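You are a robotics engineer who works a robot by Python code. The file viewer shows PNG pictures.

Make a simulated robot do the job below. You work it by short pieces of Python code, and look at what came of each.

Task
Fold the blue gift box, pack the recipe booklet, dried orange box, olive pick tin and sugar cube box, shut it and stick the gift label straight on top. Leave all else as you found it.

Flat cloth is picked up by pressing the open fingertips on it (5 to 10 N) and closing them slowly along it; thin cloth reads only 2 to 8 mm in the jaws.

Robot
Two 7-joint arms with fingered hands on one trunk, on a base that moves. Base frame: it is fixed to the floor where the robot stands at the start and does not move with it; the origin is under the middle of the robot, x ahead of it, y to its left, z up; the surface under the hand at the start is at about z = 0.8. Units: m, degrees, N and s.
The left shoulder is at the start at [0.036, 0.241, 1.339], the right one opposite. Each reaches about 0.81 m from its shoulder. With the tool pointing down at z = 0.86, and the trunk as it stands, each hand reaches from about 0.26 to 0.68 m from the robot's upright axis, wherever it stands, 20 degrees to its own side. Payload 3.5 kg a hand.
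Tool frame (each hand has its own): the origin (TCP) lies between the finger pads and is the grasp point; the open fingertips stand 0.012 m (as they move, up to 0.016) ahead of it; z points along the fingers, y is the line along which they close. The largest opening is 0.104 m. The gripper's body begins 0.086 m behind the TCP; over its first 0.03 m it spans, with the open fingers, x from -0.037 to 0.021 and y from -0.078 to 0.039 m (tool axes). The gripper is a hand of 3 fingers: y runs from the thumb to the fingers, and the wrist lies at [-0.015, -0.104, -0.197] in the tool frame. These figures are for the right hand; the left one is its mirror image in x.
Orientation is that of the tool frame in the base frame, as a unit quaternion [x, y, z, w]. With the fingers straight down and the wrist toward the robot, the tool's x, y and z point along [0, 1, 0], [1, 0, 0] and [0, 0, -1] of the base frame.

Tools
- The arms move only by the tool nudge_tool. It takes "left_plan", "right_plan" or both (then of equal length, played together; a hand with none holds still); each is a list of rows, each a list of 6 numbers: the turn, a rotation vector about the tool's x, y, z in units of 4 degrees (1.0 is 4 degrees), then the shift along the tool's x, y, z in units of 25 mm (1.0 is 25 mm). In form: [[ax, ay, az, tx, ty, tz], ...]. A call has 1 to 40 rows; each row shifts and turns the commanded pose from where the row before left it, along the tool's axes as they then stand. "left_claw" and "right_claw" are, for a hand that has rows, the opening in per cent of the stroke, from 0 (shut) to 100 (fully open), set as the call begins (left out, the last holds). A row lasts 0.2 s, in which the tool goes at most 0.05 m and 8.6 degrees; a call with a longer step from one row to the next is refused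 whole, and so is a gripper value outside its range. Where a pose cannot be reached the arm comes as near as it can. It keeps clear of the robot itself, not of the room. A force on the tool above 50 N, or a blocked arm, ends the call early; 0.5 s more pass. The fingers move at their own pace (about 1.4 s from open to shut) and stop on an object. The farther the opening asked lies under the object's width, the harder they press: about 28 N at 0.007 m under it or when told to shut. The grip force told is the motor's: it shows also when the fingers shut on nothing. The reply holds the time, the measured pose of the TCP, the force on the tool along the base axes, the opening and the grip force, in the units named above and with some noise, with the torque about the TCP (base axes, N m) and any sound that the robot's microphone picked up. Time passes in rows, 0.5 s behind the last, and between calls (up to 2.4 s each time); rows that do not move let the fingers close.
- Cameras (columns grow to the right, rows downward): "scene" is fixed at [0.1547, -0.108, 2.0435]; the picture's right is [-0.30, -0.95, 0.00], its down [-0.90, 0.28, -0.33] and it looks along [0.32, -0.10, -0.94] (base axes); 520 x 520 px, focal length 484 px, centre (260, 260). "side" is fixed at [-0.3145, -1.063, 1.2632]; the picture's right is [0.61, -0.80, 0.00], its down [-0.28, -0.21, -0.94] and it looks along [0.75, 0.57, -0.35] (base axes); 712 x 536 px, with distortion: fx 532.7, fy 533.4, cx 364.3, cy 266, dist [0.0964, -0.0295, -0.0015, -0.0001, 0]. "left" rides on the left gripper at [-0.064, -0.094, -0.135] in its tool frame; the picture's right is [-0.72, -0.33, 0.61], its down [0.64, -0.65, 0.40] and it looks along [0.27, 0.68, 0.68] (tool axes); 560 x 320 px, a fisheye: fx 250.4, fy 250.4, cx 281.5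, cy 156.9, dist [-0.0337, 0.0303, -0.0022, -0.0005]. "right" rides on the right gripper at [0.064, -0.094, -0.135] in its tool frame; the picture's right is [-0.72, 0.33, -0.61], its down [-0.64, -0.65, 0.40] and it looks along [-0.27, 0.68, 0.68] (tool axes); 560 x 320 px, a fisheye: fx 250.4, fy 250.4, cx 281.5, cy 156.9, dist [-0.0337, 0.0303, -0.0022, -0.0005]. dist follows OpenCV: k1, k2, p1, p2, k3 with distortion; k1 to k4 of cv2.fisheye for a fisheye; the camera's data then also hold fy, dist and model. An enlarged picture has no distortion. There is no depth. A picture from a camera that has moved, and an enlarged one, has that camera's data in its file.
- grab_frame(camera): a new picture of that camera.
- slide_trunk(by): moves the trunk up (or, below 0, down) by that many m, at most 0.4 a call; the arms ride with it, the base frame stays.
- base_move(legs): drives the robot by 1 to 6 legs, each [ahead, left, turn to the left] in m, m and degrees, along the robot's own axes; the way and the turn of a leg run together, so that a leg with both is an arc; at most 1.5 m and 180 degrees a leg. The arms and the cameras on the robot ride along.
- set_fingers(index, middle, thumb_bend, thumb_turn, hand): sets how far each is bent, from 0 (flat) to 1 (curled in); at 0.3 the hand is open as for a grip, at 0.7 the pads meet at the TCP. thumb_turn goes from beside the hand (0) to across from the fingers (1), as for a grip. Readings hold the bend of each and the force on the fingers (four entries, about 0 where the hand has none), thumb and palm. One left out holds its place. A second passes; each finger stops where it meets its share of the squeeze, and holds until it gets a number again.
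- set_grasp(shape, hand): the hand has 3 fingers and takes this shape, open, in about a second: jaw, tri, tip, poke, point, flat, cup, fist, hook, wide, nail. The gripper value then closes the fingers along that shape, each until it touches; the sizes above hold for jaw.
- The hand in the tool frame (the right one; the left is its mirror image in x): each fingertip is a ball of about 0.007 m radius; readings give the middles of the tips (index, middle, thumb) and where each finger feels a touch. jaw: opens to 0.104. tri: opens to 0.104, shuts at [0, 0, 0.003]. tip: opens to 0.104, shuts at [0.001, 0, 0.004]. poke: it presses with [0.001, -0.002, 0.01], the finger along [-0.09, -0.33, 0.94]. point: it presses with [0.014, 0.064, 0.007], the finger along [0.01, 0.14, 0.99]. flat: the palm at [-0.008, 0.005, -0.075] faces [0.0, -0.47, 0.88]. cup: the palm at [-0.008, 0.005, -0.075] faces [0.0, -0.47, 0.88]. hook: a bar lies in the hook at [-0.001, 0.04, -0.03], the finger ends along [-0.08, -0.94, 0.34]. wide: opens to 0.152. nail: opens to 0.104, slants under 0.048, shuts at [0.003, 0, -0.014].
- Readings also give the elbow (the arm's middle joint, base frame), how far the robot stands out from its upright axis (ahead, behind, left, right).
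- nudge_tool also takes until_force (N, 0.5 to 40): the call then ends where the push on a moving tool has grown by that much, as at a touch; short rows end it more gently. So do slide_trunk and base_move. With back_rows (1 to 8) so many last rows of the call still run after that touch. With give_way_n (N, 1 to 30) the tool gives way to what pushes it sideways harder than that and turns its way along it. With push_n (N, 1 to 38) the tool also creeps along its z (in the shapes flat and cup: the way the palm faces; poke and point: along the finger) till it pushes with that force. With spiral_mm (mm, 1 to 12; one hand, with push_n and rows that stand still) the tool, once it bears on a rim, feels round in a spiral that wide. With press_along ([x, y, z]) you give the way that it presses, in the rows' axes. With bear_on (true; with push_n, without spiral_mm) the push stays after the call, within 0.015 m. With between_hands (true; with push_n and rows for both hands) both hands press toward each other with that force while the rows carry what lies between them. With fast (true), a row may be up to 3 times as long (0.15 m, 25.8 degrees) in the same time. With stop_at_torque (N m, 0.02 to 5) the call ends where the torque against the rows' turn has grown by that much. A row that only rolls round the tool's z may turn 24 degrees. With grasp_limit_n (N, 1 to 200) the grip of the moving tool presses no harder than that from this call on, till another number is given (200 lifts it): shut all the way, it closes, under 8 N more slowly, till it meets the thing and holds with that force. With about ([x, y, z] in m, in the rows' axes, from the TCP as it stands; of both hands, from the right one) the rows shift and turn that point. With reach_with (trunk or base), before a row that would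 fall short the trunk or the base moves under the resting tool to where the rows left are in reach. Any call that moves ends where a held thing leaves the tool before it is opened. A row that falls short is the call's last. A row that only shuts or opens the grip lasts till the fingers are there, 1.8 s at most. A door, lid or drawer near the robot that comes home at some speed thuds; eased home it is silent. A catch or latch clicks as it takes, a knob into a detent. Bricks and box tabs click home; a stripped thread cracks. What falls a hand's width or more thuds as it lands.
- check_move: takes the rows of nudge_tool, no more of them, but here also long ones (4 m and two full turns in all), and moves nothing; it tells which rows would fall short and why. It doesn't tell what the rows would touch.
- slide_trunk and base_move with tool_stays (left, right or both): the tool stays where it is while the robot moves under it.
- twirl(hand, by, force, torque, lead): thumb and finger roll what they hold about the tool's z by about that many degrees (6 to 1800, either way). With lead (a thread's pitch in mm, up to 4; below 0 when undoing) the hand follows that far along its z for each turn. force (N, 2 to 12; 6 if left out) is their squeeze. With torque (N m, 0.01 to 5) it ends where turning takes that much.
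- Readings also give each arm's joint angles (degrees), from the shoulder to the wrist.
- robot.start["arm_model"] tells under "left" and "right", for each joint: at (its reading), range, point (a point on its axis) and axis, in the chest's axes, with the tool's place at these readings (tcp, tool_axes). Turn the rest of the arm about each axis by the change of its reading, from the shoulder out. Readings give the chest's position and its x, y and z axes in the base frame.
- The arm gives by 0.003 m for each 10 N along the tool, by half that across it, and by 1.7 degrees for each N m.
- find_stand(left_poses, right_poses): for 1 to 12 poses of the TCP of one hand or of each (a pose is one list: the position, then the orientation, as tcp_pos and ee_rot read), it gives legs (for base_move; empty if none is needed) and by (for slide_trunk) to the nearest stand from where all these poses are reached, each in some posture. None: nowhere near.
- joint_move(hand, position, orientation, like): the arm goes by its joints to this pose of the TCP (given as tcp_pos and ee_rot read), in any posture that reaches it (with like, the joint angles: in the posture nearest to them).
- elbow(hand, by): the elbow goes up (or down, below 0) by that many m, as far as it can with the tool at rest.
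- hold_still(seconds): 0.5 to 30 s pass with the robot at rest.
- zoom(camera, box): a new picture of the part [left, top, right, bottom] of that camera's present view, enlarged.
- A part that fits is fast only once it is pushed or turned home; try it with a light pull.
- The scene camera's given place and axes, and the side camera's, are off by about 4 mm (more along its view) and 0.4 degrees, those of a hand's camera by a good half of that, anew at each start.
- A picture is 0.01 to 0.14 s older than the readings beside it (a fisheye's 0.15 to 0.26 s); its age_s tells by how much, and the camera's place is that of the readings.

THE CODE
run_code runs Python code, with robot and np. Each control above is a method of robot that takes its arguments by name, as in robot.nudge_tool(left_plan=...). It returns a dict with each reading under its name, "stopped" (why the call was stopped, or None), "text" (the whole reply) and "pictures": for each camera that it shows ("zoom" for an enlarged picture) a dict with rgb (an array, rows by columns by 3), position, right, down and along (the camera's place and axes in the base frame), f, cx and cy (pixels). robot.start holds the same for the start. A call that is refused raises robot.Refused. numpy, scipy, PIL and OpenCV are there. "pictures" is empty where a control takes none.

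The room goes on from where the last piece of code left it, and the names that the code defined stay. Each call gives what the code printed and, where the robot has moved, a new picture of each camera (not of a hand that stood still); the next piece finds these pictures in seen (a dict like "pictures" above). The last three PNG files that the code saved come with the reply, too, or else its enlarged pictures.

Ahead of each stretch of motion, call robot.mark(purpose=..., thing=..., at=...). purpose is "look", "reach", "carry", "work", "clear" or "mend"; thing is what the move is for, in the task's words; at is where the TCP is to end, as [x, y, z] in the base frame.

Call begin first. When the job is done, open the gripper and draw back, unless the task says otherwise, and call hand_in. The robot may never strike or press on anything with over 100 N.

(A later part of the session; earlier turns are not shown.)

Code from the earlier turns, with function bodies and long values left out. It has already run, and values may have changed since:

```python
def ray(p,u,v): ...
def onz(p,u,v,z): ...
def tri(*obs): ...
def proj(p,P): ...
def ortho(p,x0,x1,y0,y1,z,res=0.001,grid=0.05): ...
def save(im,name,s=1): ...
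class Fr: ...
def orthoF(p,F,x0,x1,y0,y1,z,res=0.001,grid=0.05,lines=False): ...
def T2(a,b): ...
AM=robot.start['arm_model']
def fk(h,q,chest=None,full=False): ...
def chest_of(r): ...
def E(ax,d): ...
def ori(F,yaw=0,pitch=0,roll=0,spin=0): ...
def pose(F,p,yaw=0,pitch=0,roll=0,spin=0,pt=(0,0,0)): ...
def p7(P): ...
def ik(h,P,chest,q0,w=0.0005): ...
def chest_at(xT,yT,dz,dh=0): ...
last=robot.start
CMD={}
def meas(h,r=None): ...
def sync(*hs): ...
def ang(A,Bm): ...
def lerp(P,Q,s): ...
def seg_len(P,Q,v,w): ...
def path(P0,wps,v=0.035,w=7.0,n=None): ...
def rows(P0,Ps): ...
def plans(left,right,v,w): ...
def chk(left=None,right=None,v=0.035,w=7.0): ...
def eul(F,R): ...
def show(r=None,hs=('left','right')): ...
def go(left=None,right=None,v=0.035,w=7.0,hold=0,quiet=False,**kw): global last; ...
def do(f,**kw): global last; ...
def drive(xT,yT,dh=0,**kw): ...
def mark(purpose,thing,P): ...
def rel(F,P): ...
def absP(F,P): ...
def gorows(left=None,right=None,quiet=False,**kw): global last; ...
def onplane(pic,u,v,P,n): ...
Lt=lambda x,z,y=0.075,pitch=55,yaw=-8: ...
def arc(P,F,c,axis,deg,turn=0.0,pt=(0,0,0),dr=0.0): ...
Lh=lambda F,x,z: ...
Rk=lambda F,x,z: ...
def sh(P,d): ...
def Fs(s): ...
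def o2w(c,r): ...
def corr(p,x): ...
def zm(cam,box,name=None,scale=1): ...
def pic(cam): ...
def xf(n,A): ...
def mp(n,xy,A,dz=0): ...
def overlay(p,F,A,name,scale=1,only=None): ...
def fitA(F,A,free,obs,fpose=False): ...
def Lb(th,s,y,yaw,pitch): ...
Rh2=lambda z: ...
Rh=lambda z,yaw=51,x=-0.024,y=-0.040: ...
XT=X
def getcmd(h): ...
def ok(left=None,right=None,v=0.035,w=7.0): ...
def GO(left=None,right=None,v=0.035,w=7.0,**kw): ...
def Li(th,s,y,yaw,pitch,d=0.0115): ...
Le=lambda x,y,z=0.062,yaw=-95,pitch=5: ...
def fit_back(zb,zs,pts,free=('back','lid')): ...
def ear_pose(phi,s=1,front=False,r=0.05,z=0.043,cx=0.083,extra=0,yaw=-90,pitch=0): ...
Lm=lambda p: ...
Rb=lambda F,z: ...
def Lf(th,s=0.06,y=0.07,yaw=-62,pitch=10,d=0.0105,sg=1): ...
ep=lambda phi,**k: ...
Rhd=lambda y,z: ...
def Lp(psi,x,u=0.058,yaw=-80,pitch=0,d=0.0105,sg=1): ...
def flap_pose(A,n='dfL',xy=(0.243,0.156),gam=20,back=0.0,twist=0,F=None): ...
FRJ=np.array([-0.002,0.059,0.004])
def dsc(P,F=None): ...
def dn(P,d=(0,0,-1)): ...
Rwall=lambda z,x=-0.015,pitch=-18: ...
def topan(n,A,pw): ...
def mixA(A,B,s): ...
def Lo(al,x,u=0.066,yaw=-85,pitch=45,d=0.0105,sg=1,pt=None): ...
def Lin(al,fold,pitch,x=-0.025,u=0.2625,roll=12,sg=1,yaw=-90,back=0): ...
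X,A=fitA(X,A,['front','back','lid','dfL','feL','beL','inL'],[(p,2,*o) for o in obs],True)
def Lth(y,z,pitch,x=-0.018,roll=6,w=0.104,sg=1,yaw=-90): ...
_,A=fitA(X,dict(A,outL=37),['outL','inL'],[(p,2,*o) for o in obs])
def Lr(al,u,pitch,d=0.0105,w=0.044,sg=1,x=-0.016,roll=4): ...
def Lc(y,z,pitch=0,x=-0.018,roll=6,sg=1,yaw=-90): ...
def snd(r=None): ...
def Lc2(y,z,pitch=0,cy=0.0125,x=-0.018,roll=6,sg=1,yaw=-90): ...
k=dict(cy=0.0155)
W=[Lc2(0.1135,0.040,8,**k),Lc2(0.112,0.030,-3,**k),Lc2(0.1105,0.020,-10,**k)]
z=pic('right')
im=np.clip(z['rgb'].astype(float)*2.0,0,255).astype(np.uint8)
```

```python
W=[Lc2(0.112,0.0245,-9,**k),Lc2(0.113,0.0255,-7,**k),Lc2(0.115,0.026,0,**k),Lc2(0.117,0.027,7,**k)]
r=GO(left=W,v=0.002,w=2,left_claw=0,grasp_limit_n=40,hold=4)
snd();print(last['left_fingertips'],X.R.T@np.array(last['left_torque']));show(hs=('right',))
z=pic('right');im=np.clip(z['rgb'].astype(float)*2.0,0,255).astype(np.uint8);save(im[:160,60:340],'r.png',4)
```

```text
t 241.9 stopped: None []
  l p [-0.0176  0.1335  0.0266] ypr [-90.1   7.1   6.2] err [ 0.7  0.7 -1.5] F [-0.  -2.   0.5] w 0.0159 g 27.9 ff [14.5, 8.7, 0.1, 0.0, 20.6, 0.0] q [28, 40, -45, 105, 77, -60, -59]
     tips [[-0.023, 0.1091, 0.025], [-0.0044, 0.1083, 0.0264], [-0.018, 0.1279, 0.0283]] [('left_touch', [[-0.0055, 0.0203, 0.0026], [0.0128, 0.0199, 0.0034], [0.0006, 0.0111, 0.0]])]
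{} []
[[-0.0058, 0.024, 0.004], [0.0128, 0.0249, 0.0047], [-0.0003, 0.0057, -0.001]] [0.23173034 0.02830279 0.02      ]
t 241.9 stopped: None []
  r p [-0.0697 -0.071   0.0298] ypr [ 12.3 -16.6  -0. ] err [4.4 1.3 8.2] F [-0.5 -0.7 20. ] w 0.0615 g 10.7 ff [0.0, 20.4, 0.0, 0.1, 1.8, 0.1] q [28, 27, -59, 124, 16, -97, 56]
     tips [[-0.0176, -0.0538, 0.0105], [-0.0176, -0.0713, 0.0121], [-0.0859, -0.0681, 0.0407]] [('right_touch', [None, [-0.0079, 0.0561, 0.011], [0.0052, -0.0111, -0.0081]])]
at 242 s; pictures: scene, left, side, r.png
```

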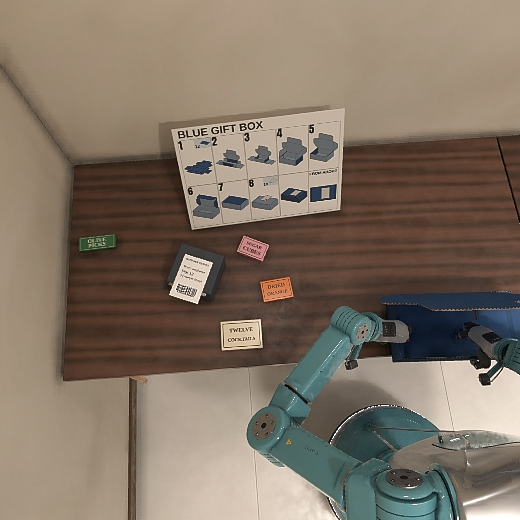

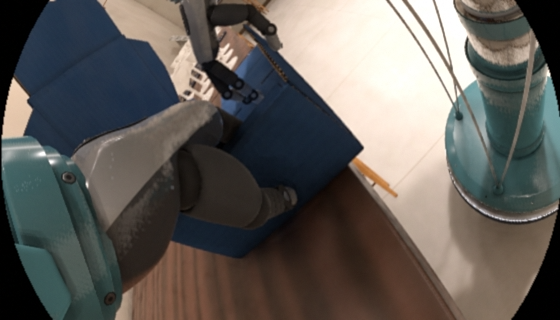

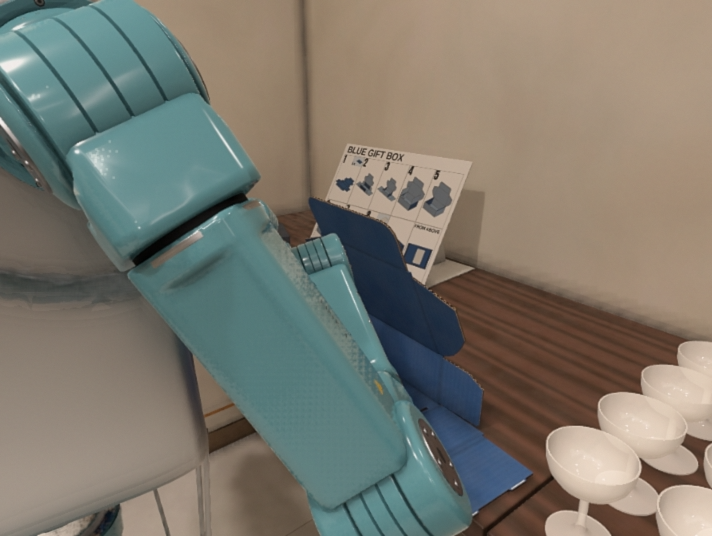

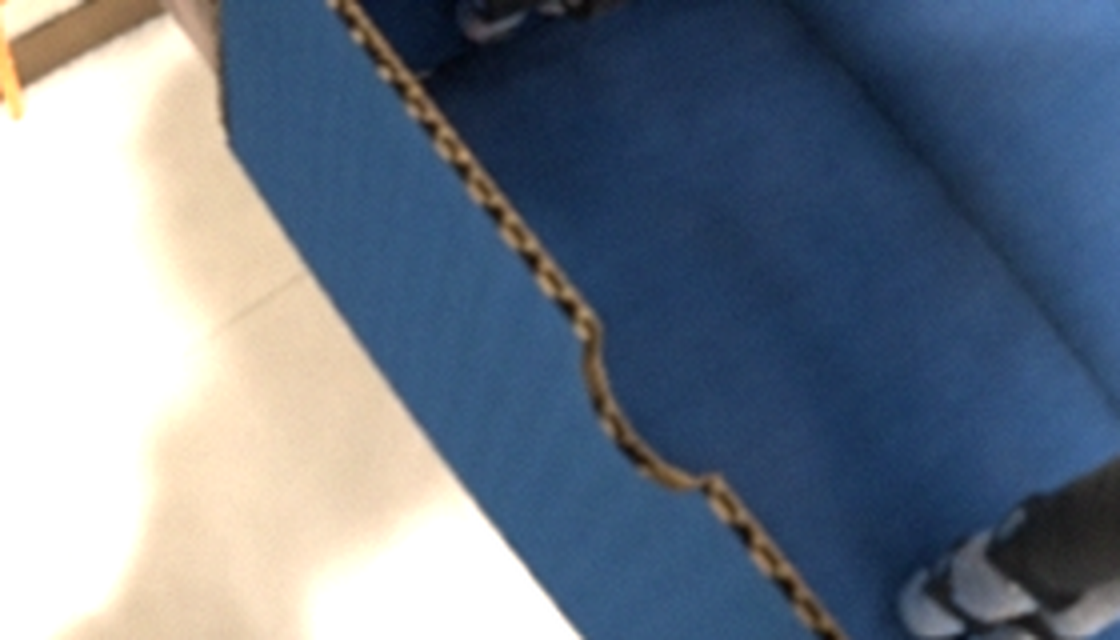

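```python
W=[Lc2(0.1178,0.022,0,**k),Lc2(0.1178,0.016,-9,**k)]
r=GO(left=W,v=0.003,w=3,hold=2)
snd();print(last['left_fingertips'],X.R.T@np.array(last['left_torque']))
print(r['text'][-600:])
z=pic('right');im=np.clip(z['rgb'].astype(float)*2.0,0,255).astype(np.uint8);save(im[:160,60:340],'r.png',4)
```

```text
t 243.6 stopped: None ['heard: click, click']
  l p [-0.0166  0.1304  0.0271] ypr [-90.   -7.7   6.3] err [ 1.7 -2.2  5.7] F [-3.3 -1.1 14.3] w 0.0165 g 28.1 ff [14.8, 10.7, 0.1, 0.0, 24.4, 0.0] q [35, 36, -52, 108, 60, -71, -44]
     tips [[-0.0235, 0.107, 0.0202], [-0.0048, 0.1071, 0.0224], [-0.0167, 0.1258, 0.0258]] [('left_touch', [[-0.0058, 0.0195, 0.0042], [0.0114, 0.0197, 0.0032], [0.0003, 0.0104, -0.0011]])]
{'heard': 'click, click'} ['heard: click, click']
[[-0.0073, 0.0241, 0.0029], [0.0115, 0.0238, 0.0028], [-0.0002, 0.0048, 0.0006]] [-0.30942708  0.02132803 -0.05      ]
0.0579, 0.0029], [-0.0114, 0.0548, 0.0034], [0.0058, -0.0172, -0.0054]]
right_touch: [-, [-0.0085, 0.057, 0.0109], [0.0049, -0.0112, -0.0071]]
right_joint angles: [27.5, 27.4, -59.5, 124.0, 16.5, -97.3, 56.0]
right_elbow: [-0.061, -0.8931, 0.9841]
left joints allow a turn about the tool's z of: [180.0, -120.0]
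trunk travel left (down, up): [-0.333, 0.421]
robot x, y, heading: [-0.1348, -0.4977, -14.4]
stands out: [0.436, 0.24, 0.475, 0.427]
chest position: [-0.1064, -0.5118, 1.2394]
chest axes: [[0.9642, -0.2455, -0.1002], [0.2467, 0.9691, 0.0001], [0.0971, -0.0248, 0.995]]
heard: click, click
at 244 s; pictures: scene, left, side, r.png
```

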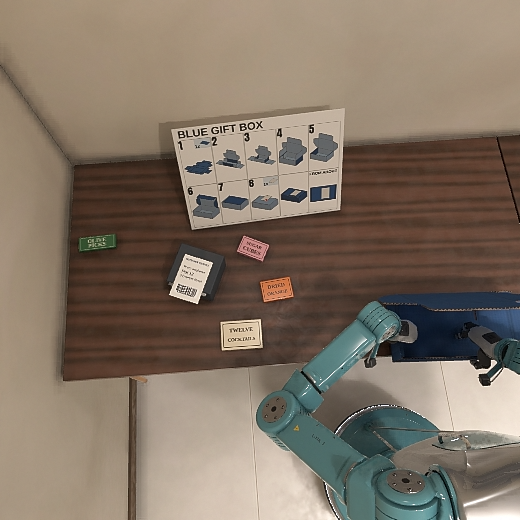

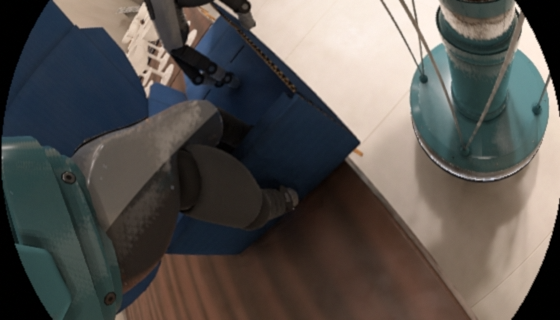

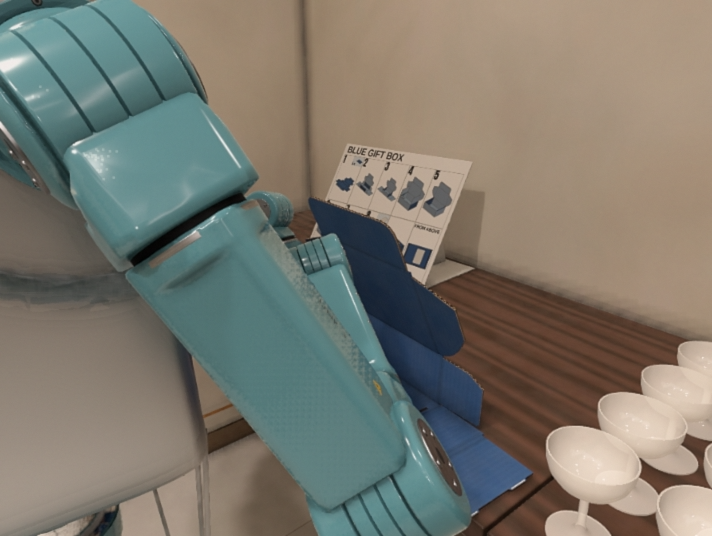

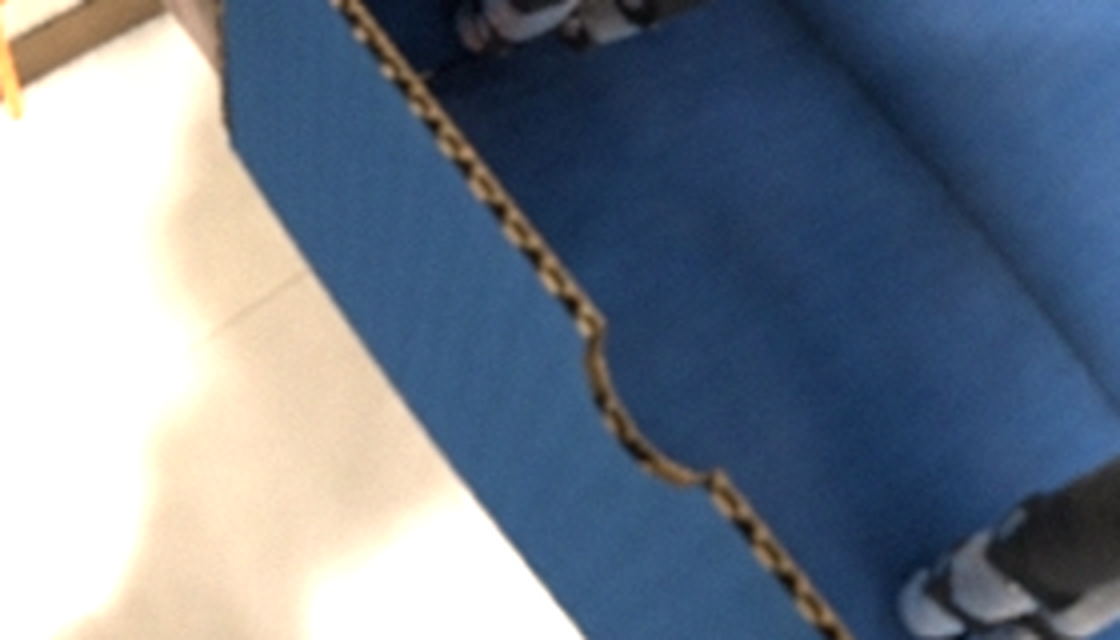

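```python
p=zm('scene',[320,230,520,430],'s1.png',2)
A.update(outL=90,spL=90,inL=90,feL=90,beL=90,front=90,back=89)
overlay(p,X,A,'ov.png',2)
def Rlid(th,s=0.125,y=-0.03,yaw=50,pitch=25,d=0.010):
    t=np.radians(th);return pose(X,[0.0805+s*np.sin(t)-d*np.cos(t),y,0.081+s*np.cos(t)+d*np.sin(t)],yaw,pitch,pt=FRJ)
WL=[Rwall(0.03,-0.017,-17),pose(X,[-0.02,-0.06,0.11],20,-8,pt=FRJ),Rlid(-27,d=0.025),Rlid(0),Rlid(25,yaw=42),Rlid(50,yaw=35)]
CMD['right']=getcmd('right')
print(ok(right=WL))
def chain(h,Ws,q=None,F=None):
    F=F or X;q=q if q is not None else last[h+'_joint angles']
    for P in Ws:
        if isinstance(P[0],tuple):P=P[0]
        q,e,ea,pts=ik(h,P,chest_of(last),q);print(F.l(P[0]).round(3),q.round(),round(e,4),round(ea,1),[F.l(np.array(t)).round(2).tolist() for t in pts[3:6:2]])
    return q
q=chain('right',WL)
print(AM['right']['range'])
```

```text
CHECK right hand would fall short: row 5, 6, 7, 8 (row 5: joint 4 at its end (1 is at the shoulder); short by 0.005 m and 5.0 degrees; another posture of the arm reaches the last pose; with reach_with the robot looks for a place from which the rows are in reach)
right fingertips at the last pose, as now bent (base frame): [[0.389, -0.688, 0.969], [0.392, -0.706, 0.968], [0.321, -0.711, 0.946]]
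False
[-0.072 -0.066  0.051] [  29.   25.  -58.  126.   17. -104.   60.] 0.0 0.0 [[-0.2, -0.34, 0.18], [-0.11, -0.09, 0.27]]
[-0.075 -0.078  0.122] [  33.   30.  -56.  141.   20. -106.   53.] 0.0 0.0 [[-0.19, -0.36, 0.2], [-0.14, -0.12, 0.33]]
[-0.036 -0.071  0.16 ] [ 27.  58. -54. 143.  18. -42.  35.] 0.0 0.0 [[-0.24, -0.48, 0.28], [-0.14, -0.22, 0.29]]
[ 0.034 -0.071  0.185] [ 41.  55. -55. 132.  35. -41.  28.] 0.0 0.0 [[-0.2, -0.46, 0.29], [-0.07, -0.22, 0.32]]
[ 0.082 -0.065  0.177] [ 42.  47. -53. 125.  29. -46.  32.] 0.0 0.0 [[-0.18, -0.44, 0.27], [-0.04, -0.2, 0.31]]
[ 0.123 -0.06   0.148] [ 40.  39. -53. 115.  20. -47.  35.] 0.0 0.0 [[-0.17, -0.4, 0.24], [-0.01, -0.17, 0.28]]
[[-66.0, 170.0], [-23.0, 147.0], [-147.0, 147.0], [2.0, 144.0], [-164.0, 164.0], [-115.0, 115.0], [-172.0, 172.0]]
at 244 s; pictures: scene, side, s1.png, ov.png
```

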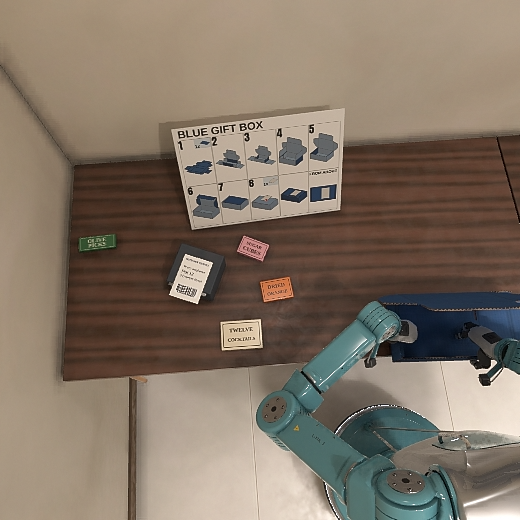

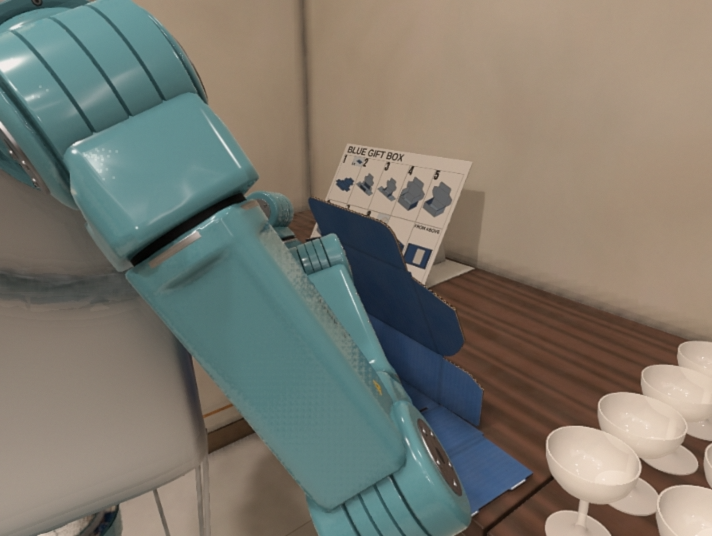

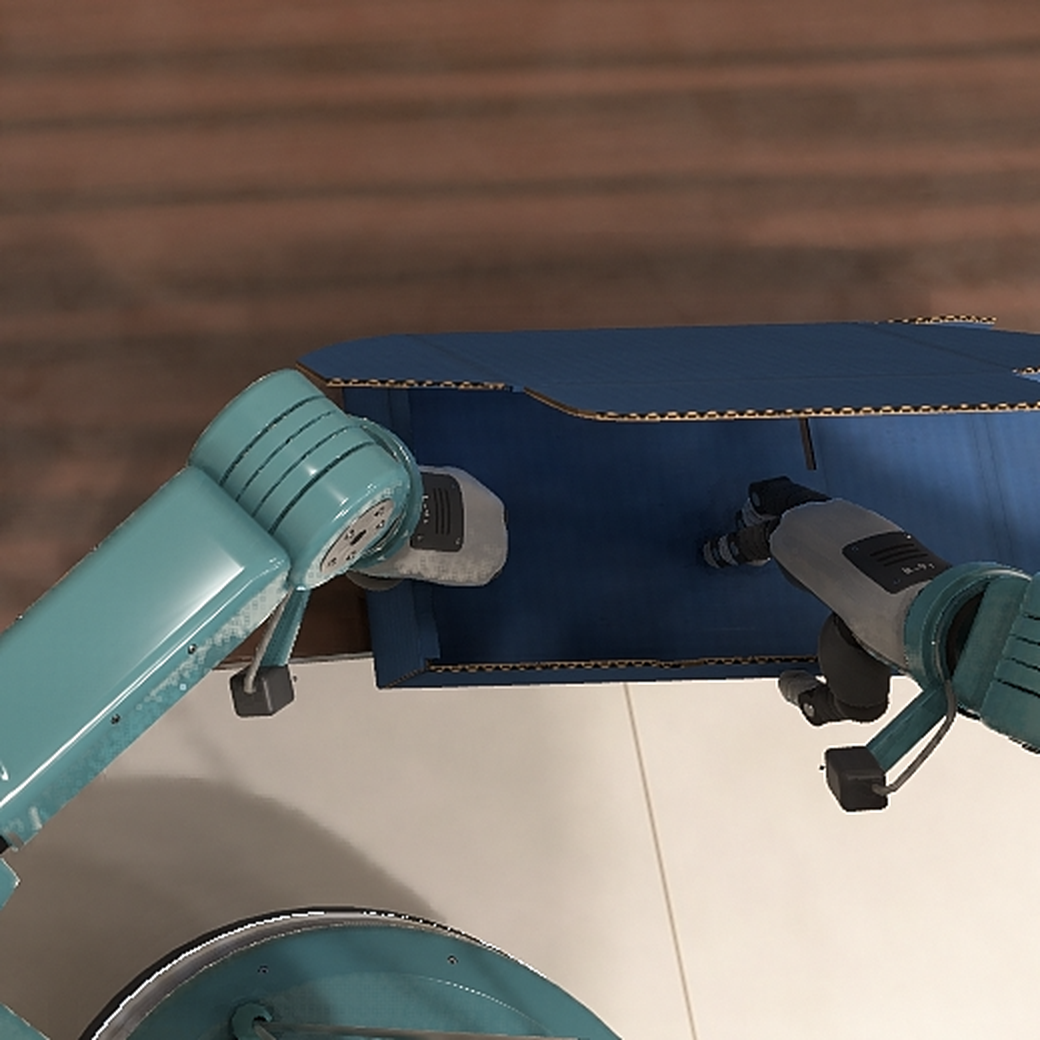

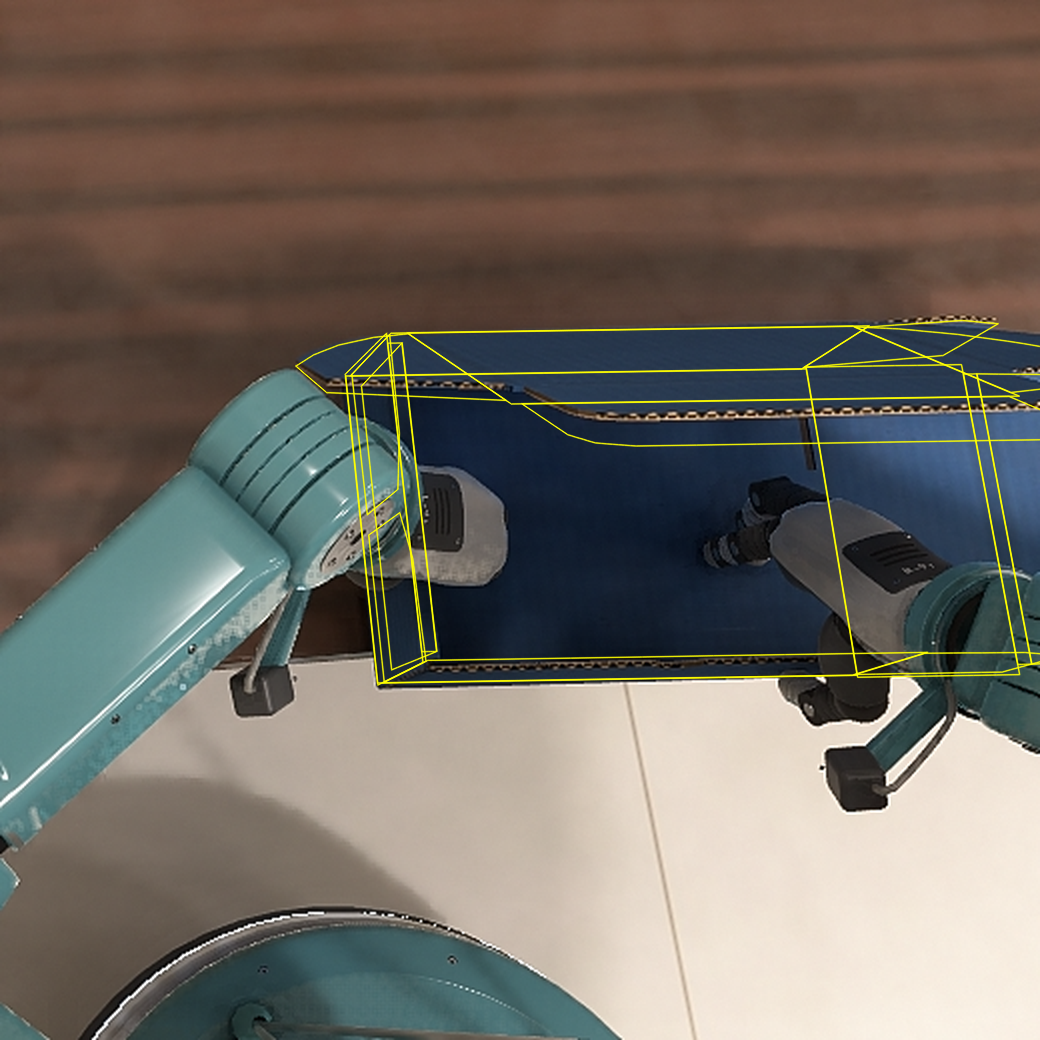

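```python
A['lid']=24
WL=[(Rwall(0.03,-0.017,-17),0.015),pose(X,[-0.005,-0.06,0.10],32,-12,pt=FRJ),Rlid(-27,d=0.02,yaw=62,pitch=22),(Rlid(0,yaw=58),0.02),(Rlid(25,yaw=48),0.02),(Rlid(48,yaw=38),0.02)]
assert ok(right=WL)
mark('work','blue gift box (lid back)',WL[-1][0])
gorows(right=[sh(CMD['right'],[0,0,0.008])],right_claw=100)
r=GO(right=WL[:-1])
show(hs=('left',));snd()
p=zm('scene',[320,200,520,400],'s1.png',2)
```

```text
t 244.3 stopped: None []
  r p [-0.0729 -0.0725  0.0306] ypr [ 12.4 -17.7  -0. ] err [ 0.7 -0.4  1.6] F [0.8 0.1 7.2] w 0.0715 g 0.1 ff [0.0, 7.3, 0.1, 0.1, 0.0, 0.1] q [28, 27, -59, 124, 18, -98, 56]
     tips [[-0.0211, -0.0552, 0.0102], [-0.0174, -0.0728, 0.0116], [-0.0896, -0.0695, 0.0423]] [('right_touch', [None, [-0.0083, 0.0601, 0.0099], None])]
t 249.0 stopped: None []
  r p [ 0.0838 -0.0694  0.1763] ypr [48.2 25.1 -0.1] err [-2.1  0.3 -0.9] F [-0.7 -0.   0.8] w 0.0989 g 0.1 ff [0.0, 1.2, 0.1, 0.1, 0.0, 0.0] q [34, 43, -41, 122, 44, -46, 11]
     tips [[0.1153, -0.0256, 0.1982], [0.1289, -0.0356, 0.1977], [0.0488, -0.1091, 0.1495]] [('right_touch', [None, [-0.0157, 0.061, 0.0117], None])]
t 249.0 stopped: None []
  l p [-0.016   0.1304  0.0269] ypr [-89.8  -7.6   6.2] err [ 2.3 -2.3  5.5] F [-2.7 -1.2 14.8] w 0.0165 g 28.5 ff [14.4, 10.7, 0.0, 0.0, 24.1, 0.0] q [35, 36, -52, 108, 61, -71, -44]
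     tips [[-0.0224, 0.1072, 0.0195], [-0.0042, 0.107, 0.0222], [-0.0162, 0.1257, 0.0256]] [('left_touch', [[-0.0078, 0.0194, 0.0045], [0.0107, 0.0189, 0.0024], [-0.0011, 0.0101, -0.0015]])]
{} []
at 249 s; pictures: scene, right, side, s1.png
```

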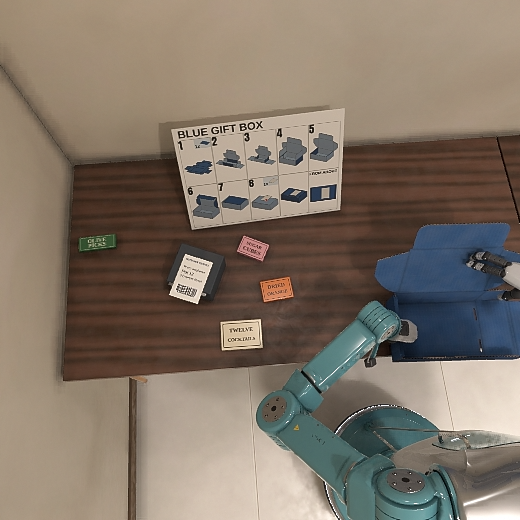

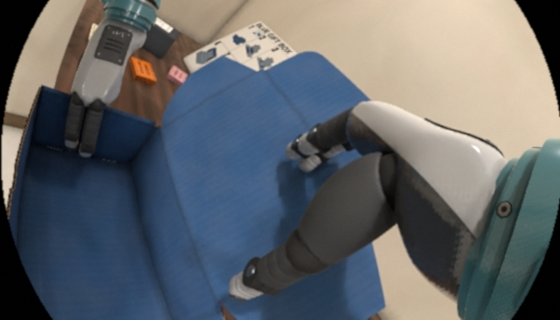

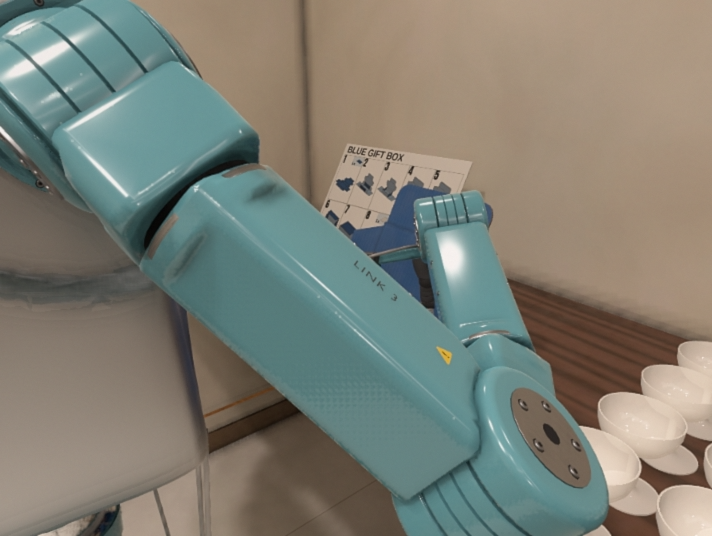

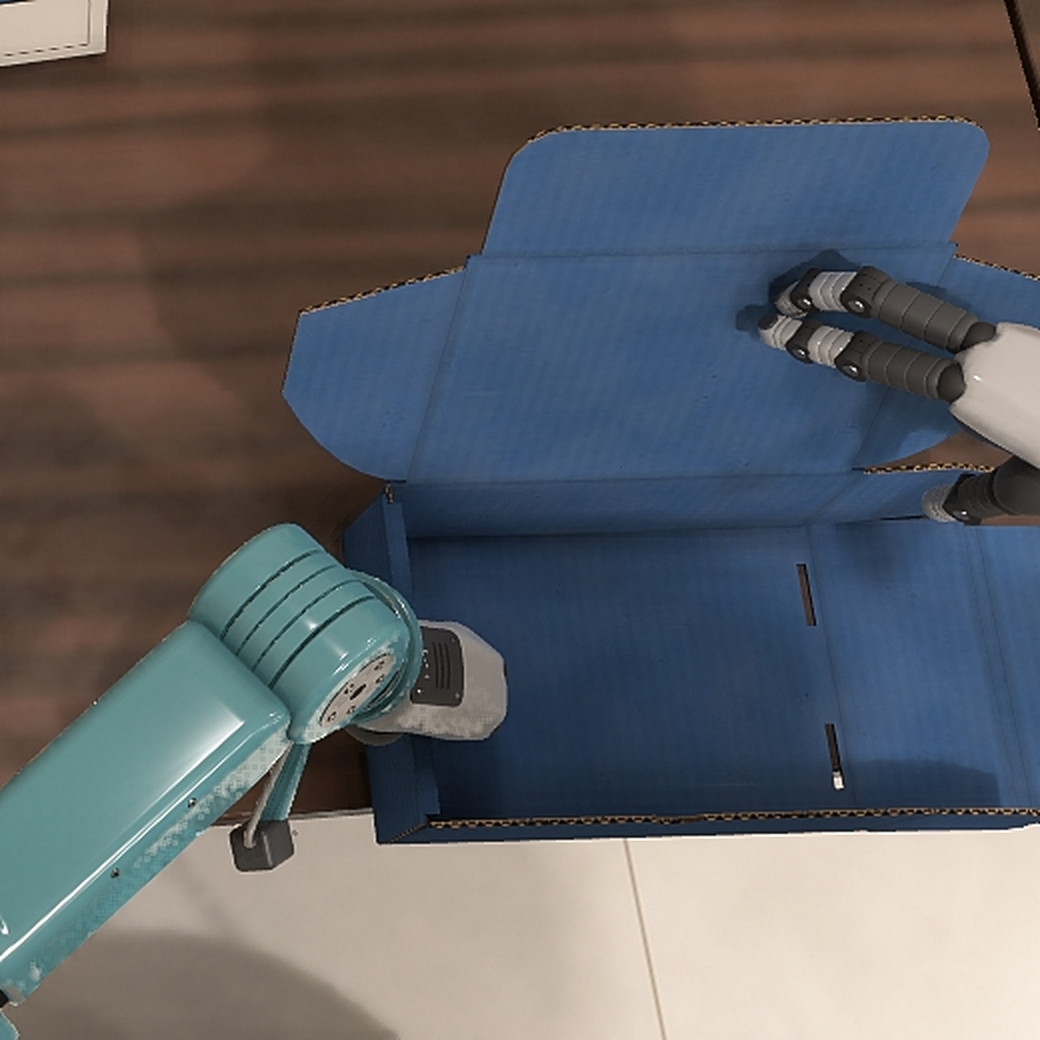

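```python
r=GO(right=[(Rlid(52,yaw=40),0.015)],until_force=4.0);snd()
X2=Fr(*XT.w([-0.008,0.15,0])[:2],XT.deg)
def refr(P,F,G): return G.w(F.l(P[0])),G.R@F.R.T@P[1]
m=meas('left');c=CMD['left']
Lup=(m[0]+[0,0,0.0003],m[1]);Lt=refr(Lup,X,X2)
Rb=[Rlid(10,y=-0.06,yaw=60,pitch=28,d=0.03),pose(XT,[-0.02,-0.16,0.15],85,40)]
mark('clear','blue gift box (lid)',Rb[-1])
GO(right=Rb,left=[Lup],right_claw=0,grasp_limit_n=28)
mark('carry','blue gift box',Lt)
GO(left=[(Lt,0.022)])
snd()
p=zm('scene',[260,200,480,420],'s1.png',2)
```

```text
t 251.7 stopped: None []
  r p [ 0.13   -0.0654  0.144 ] ypr [40.2 25.3 -0.2] err [ 0.7 -1.5 -0.5] F [-1.5 -0.1  0.6] w 0.0989 g 0.0 ff [0.1, 1.7, 0.1, 0.0, 0.0, 0.1] q [33, 35, -41, 112, 32, -46, 14]
     tips [[0.1672, -0.0265, 0.1661], [0.1793, -0.0401, 0.1648], [0.0899, -0.0998, 0.117]] [('right_touch', [None, [-0.0165, 0.0608, 0.0118], None])]
{} []
t 253.8 stopped: None []
  l p [-0.0127  0.1314  0.029 ] ypr [-90.3  -7.4   6.1] err [3.4 1.2 1.9] F [-1.   0.1  1.9] w 0.0164 g 27.9 ff [11.7, 10.3, 0.0, 0.0, 22.2, 0.0] q [36, 36, -52, 108, 61, -71, -44]
     tips [[-0.0192, 0.1083, 0.0217], [-0.0022, 0.1083, 0.0246], [-0.0129, 0.1267, 0.0278]] [('left_touch', [[-0.007, 0.0189, 0.0045], [0.0109, 0.0192, 0.0026], [-0.0007, 0.0089, -0.0011]])]
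  r p [-0.0208 -0.1415  0.1487] ypr [88.6 40.2 -0.4] err [ 0.7 -0.3 -1.3] F [ 0.  -0.5  0.1] w 0.0623 g 0.0 ff [0.0, 0.0, 0.0, 0.0, 0.0, 0.0] q [20, 59, -34, 107, 134, -54, -88]
     tips [[-0.0255, -0.0961, 0.1816], [-0.0088, -0.1163, 0.1649], [-0.0213, -0.1627, 0.1265]] []
t 255.9 stopped: None []
  l p [-0.0503  0.2974  0.0274] ypr [-86.5  -6.9   6.2] err [ 2.4 -0.4  0.3] F [-0.1 -2.7  4.8] w 0.0171 g 28.3 ff [13.9, 10.5, 0.1, 0.1, 21.7, 0.0] q [22, 64, -40, 111, 82, -59, -63]
     tips [[-0.0552, 0.2739, 0.0204], [-0.0383, 0.275, 0.0233], [-0.0501, 0.2927, 0.0262]] [('left_touch', [[-0.0069, 0.0201, 0.0036], [0.0113, 0.0198, 0.0025], [-0.0011, 0.0101, -0.0013]])]
{} []
at 256 s; pictures: scene, right, left, side, s1.png
```

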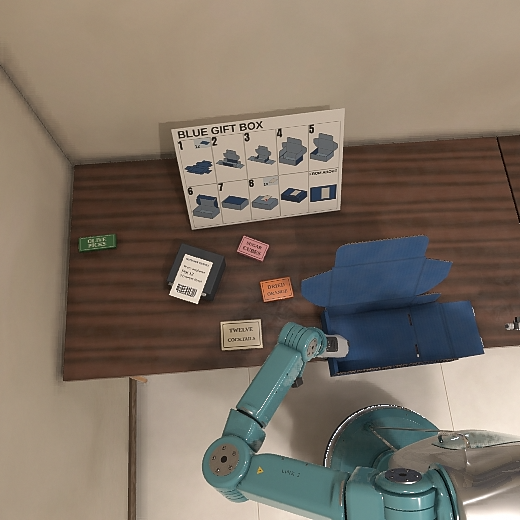

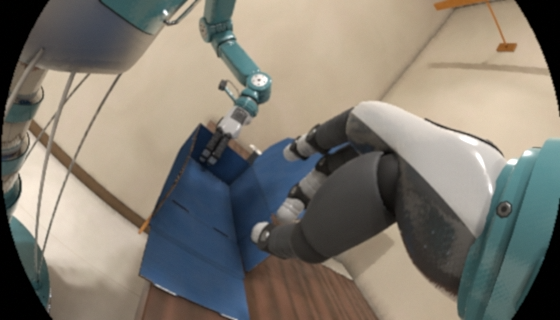

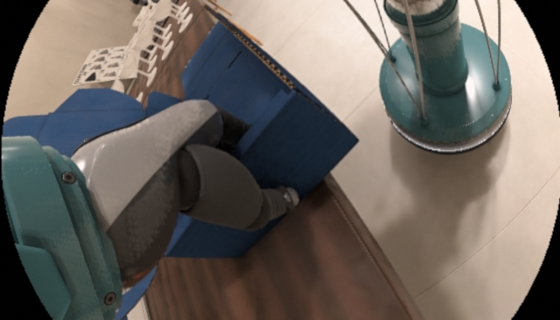

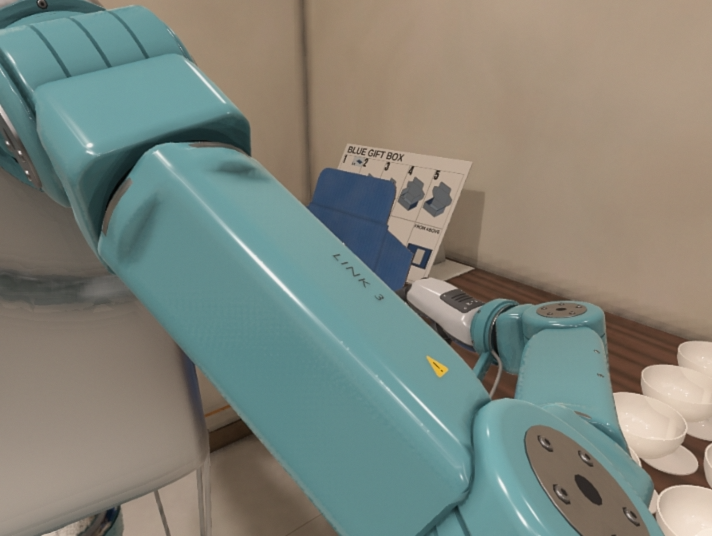

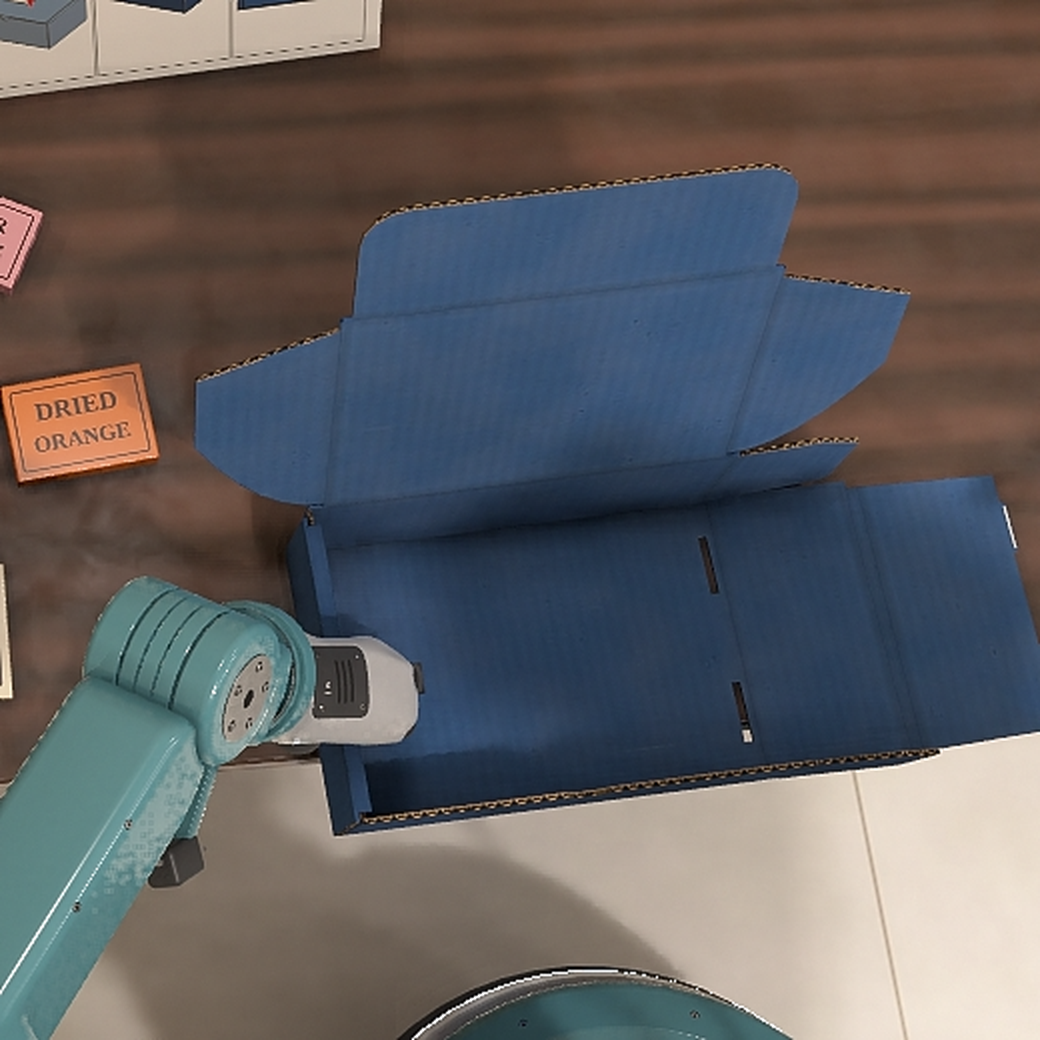

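```python
obs=[('base',(-0.078,0.1205),(337,833)),('outR',(0.079,-0.1995),(846,487)),('inR',(0.072,-0.2847),(994,477)),('lid',(0.309,0.1085),(341,320)),('lid',(0.309,-0.1085),(785,265)),('dfR',(0.2775,-0.179),(909,293)),('dfL',(0.2775,0.179),(197,381)),
('back',(0.157,-0.1165),(742,454)),('beR',(0.139,-0.1895),(857,441)),('front',(-0.158,0.1165),(362,821)),('feR',(-0.139,-0.1895),(938,752)),('base',(0.041,-0.113),(708,565)),('base',(-0.041,-0.113),(742,712))]
X,A=fitA(X2,dict(A,lid=-15),['front','back','lid','dfL','dfR','feR','beR'],[(p,2,*o) for o in obs],True);FR=X
print(XT.l(X.o),X.deg-XT.deg,'edge',[X.l(XT.w([-0.045,y,0])).round(3) for y in(0.27,0.15,-0.1)])
overlay(p,X,A,'ov.png',2)
show()
PK=np.array([-0.0025,0.007,0.004])
def Rear(phi,front=False,r=0.052,z=0.038,extra=0,yaw=90,pitch=45):
    t=np.radians(phi);d=0.011+0.009*abs(np.cos(t));cx=0.081
    x=cx-r*np.sin(t)+d*np.cos(t)+extra;y=0.1165+r*np.cos(t)+d*np.sin(t)
    return pose(X,[-x if front else x,-y,z],yaw,pitch,pt=PK)
E1=[pose(X,[0.06,-0.24,0.09],90,45,pt=PK),pose(X,[0.112,-0.215,0.04],90,45,pt=PK),Rear(0,extra=0.008,r=0.057)]+[Rear(a) for a in(20,50,80,110,140,165)]
E2=[pose(X,[0.02,-0.08,0.11],90,40,pt=PK),pose(X,[-0.09,-0.19,0.11],90,42,pt=PK),Rear(0,True,extra=0.012,r=0.057,z=0.07),Rear(0,True,extra=0.008)]+[Rear(a,True) for a in(20,50,80,110,140,165)]
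q=chain('right',E1+E2)
```

```text
{'front': np.float64(89.2), 'back': np.float64(85.2), 'lid': np.float64(-17.8), 'dfL': np.float64(2.1), 'dfR': np.float64(-0.2), 'feR': np.float64(-0.5), 'beR': np.float64(-4.6)} [4.8 0.3 2.6] res mm [2.4 2.7 0.6 1.3 0.6 1.1 0.2 1.1 1.2 0.7 0.7 1.1 0.7]
[-0.00322298  0.15027961  0.        ] 2.5812846060457186 edge [array([-0.036,  0.121,  0.   ]), array([-0.042,  0.002,  0.   ]), array([-0.053, -0.248,  0.   ])]
t 255.9 stopped: None []
  l p [-0.0126  0.13    0.0274] ypr [-92.6  -6.9   6.2] err [ 2.4 -0.7  0.3] F [-0.4 -2.6  4.8] w 0.0171 g 28.3 ff [13.9, 10.5, 0.1, 0.1, 21.7, 0.0] q [22, 64, -40, 111, 82, -59, -63]
     tips [[-0.0201, 0.1071, 0.0204], [-0.0031, 0.1065, 0.0233], [-0.013, 0.1253, 0.0262]] [('left_touch', [[-0.0069, 0.0201, 0.0036], [0.0113, 0.0198, 0.0025], [-0.0011, 0.0101, -0.0013]])]
  r p [-0.0309 -0.3097  0.1488] ypr [82.4 40.1 -0.2] err [-0.1 -0.5 -1.2] F [ 0.5  0.3 -0.4] w 0.0365 g 0.0 ff [0.0, 0.0, 0.0, 0.0, 0.0, 0.0] q [20, 59, -34, 107, 134, -54, -88]
     tips [[-0.0306, -0.264, 0.1816], [-0.0192, -0.3047, 0.1475], [-0.0332, -0.3224, 0.1351]] []
[ 0.057 -0.248  0.088] [ 39.  32. -44.  68. 130. -71. -98.] 0.0 0.0 [[-0.19, -0.52, 0.22], [0.07, -0.46, 0.15]]
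[ 0.109 -0.223  0.038] [  53.   12.  -46.   24.  128.  -84. -116.] 0.0 0.0 [[-0.12, -0.43, 0.25], [0.12, -0.44, 0.1]]
[ 0.106 -0.181  0.036] [  50.   10.  -47.   30.  127.  -78. -113.] 0.0 0.0 [[-0.12, -0.42, 0.23], [0.12, -0.39, 0.1]]
[ 0.079 -0.18   0.036] [  43.   17.  -47.   48.  127.  -71. -107.] 0.0 0.0 [[-0.16, -0.45, 0.21], [0.09, -0.39, 0.1]]
[ 0.049 -0.171  0.036] [  37.   21.  -47.   61.  126.  -66. -104.] 0.0 0.0 [[-0.18, -0.47, 0.2], [0.06, -0.38, 0.1]]
[ 0.029 -0.146  0.036] [  34.   21.  -49.   68.  124.  -61. -101.] 0.0 0.0 [[-0.2, -0.47, 0.19], [0.04, -0.36, 0.1]]
[ 0.025 -0.12   0.036] [  34.   19.  -50.   69.  123.  -58. -100.] 0.0 0.0 [[-0.2, -0.46, 0.19], [0.04, -0.33, 0.1]]
[ 0.031 -0.096  0.036] [  36.   15.  -51.   66.  122.  -57. -100.] 0.0 0.0 [[-0.19, -0.44, 0.19], [0.05, -0.31, 0.1]]
[ 0.046 -0.079  0.036] [  38.   11.  -51.   59.  122.  -57. -101.] 0.0 0.0 [[-0.17, -0.42, 0.19], [0.06, -0.29, 0.1]]
[ 0.017 -0.088  0.109] [ 41.  23. -57.  88. 112. -46. -76.] 0.0 0.0 [[-0.18, -0.48, 0.21], [0.03, -0.29, 0.19]]
[-0.092 -0.198  0.108] [ 20.  48. -47. 113. 122. -45. -86.] 0.0 0.0 [[-0.29, -0.59, 0.23], [-0.08, -0.41, 0.19]]
[-0.116 -0.181  0.068] [ 13.  43. -47. 108. 123. -46. -97.] 0.0 0.0 [[-0.31, -0.57, 0.21], [-0.1, -0.39, 0.13]]
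[-0.111 -0.176  0.036] [  13.   39.  -48.  100.  124.  -49. -102.] 0.0 0.0 [[-0.31, -0.55, 0.19], [-0.1, -0.39, 0.1]]
[-0.084 -0.18   0.036] [  17.   37.  -48.   95.  125.  -52. -101.] 0.0 0.0 [[-0.29, -0.54, 0.19], [-0.07, -0.39, 0.1]]
[-0.054 -0.171  0.036] [  22.   33.  -48.   89.  124.  -53. -100.] 0.0 0.0 [[-0.26, -0.53, 0.19], [-0.04, -0.38, 0.1]]
[-0.034 -0.146  0.036] [ 25.  29. -50.  85. 123. -53. -99.] 0.0 0.0 [[-0.24, -0.5, 0.18], [-0.02, -0.36, 0.1]]
[-0.03  -0.12   0.036] [ 27.  25. -52.  83. 121. -51. -98.] 0.0 0.0 [[-0.24, -0.49, 0.18], [-0.01, -0.33, 0.1]]
[-0.036 -0.096  0.036] [ 27.  23. -54.  84. 119. -48. -96.] 0.0 0.0 [[-0.23, -0.48, 0.17], [-0.02, -0.31, 0.1]]
[-0.051 -0.079  0.036] [ 26.  22. -55.  86. 117. -45. -95.] 0.0 0.0 [[-0.24, -0.47, 0.17], [-0.04, -0.29, 0.1]]
at 256 s; pictures: ov.png
```

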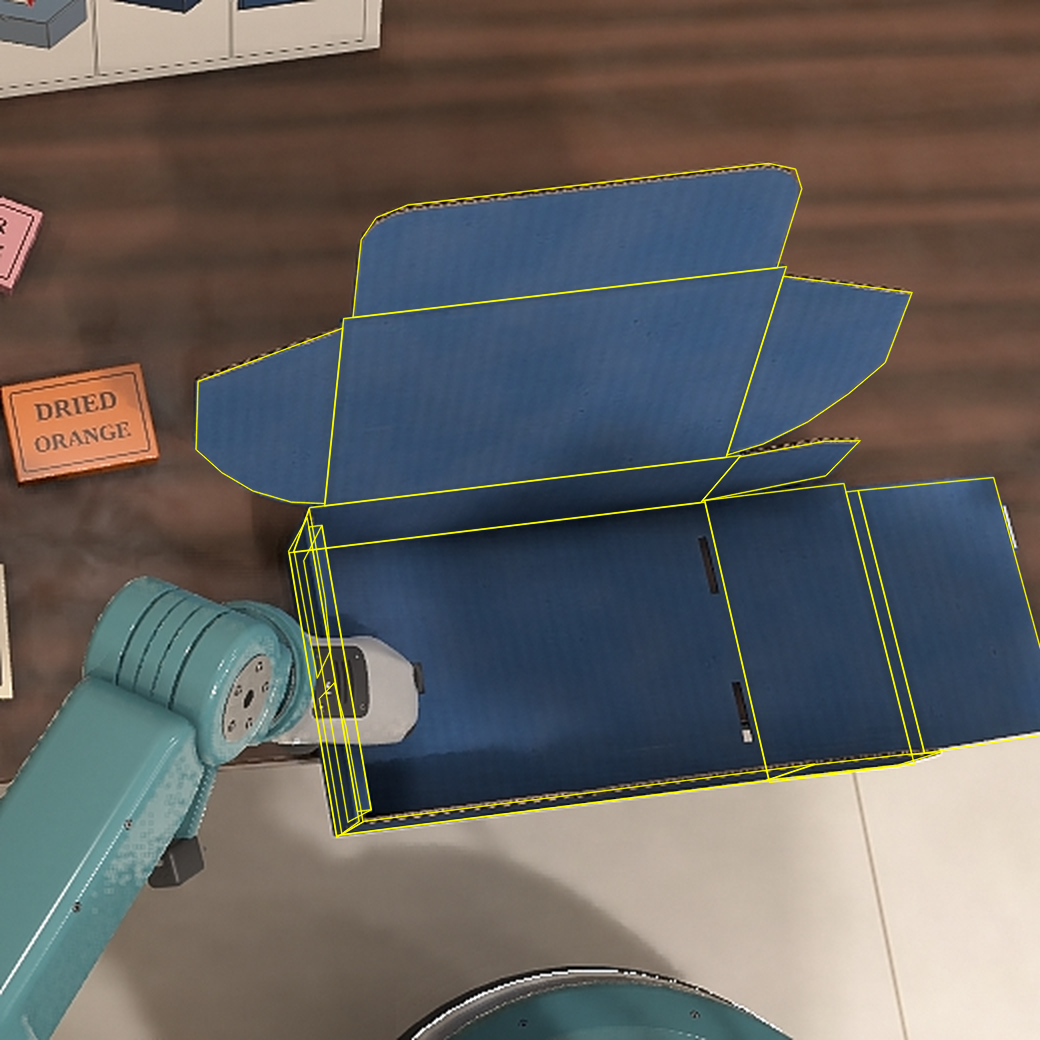

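```python
c=CMD['left']
Rz=E('z',-4.6)
piv=X.w([-0.013,0.117,0])
Lt2=(piv+Rz@(c[0]-piv)+XT.R@[0,0.015,0.001],Rz@c[1])
mark('carry','blue gift box',Lt2)
GO(left=[(Lt2,0.008)],w=2)
X3=Fr(*(piv+E('z',-3.8)@(X.o-piv)+XT.R@[0,0.015,0])[:2],X.deg-3.8)
gorows(left=[Lt2],left_claw=62,quiet=True);snd()
Lhold=lambda z,F=None:pose(F or X,[0.0,0.045,z],-72,-5,6,pt=(0,0,0.003))
mark('reach','blue gift box (hold the floor)',Lhold(0.01,X3))
GO(left=[(sh(Lt2,[0,0,0.04]),0.02),sh(Lt2,[0,0,0.082]),Lhold(0.105,X3)],right=[pose(X3,[0.07,-0.235,0.085],84,41,pt=PK)])
p=zm('scene',[260,200,480,420],'s1.png',2)
overlay(p,X3,A,'ov.png',2)
```

```text
t 257.2 stopped: None []
  l p [-0.0107  0.1472  0.0269] ypr [-97.   -7.2   6.1] err [ 2.5  1.4 -1.2] F [-0.1 -1.8  2.5] w 0.0171 g 27.9 ff [14.2, 8.7, 0.0, 0.1, 22.0, 0.1] q [23, 65, -40, 108, 86, -61, -72]
     tips [[-0.0199, 0.1249, 0.0197], [-0.003, 0.123, 0.0226], [-0.0114, 0.1425, 0.0257]] [('left_touch', [[-0.0072, 0.0195, 0.0041], [0.0119, 0.0181, 0.0037], [-0.0015, 0.0099, -0.001]])]
{} []
t 262.7 stopped: None []
  l p [-0.0046  0.0598  0.1067] ypr [-76.   -4.8   6.1] err [-0.3  0.8 -1.3] F [-0.   0.1  0. ] w 0.0647 g 0.0 ff [0.0, 0.1, 0.0, 0.1, 0.0, 0.0] q [30, 60, -40, 126, 69, -64, -25]
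     tips [[-0.0014, 0.0208, 0.0981], [0.0163, 0.0241, 0.1002], [-0.0138, 0.0985, 0.1073]] []
  r p [ 0.0436 -0.2316  0.0833] ypr [80.4 41.  -0.3] err [ 0.2  0.6 -0.1] F [-0.4  0.1 -0.2] w 0.0 g 27.9 ff [0.0, 0.0, 0.0, 0.0, 0.0, 0.1] q [30, 37, -43, 86, 123, -53, -89]
     tips [[0.0386, -0.2276, 0.0826], [0.0554, -0.2327, 0.0812], [0.0464, -0.226, 0.0903]] []
at 263 s; pictures: scene, right, left, side, s1.png, ov.png
```

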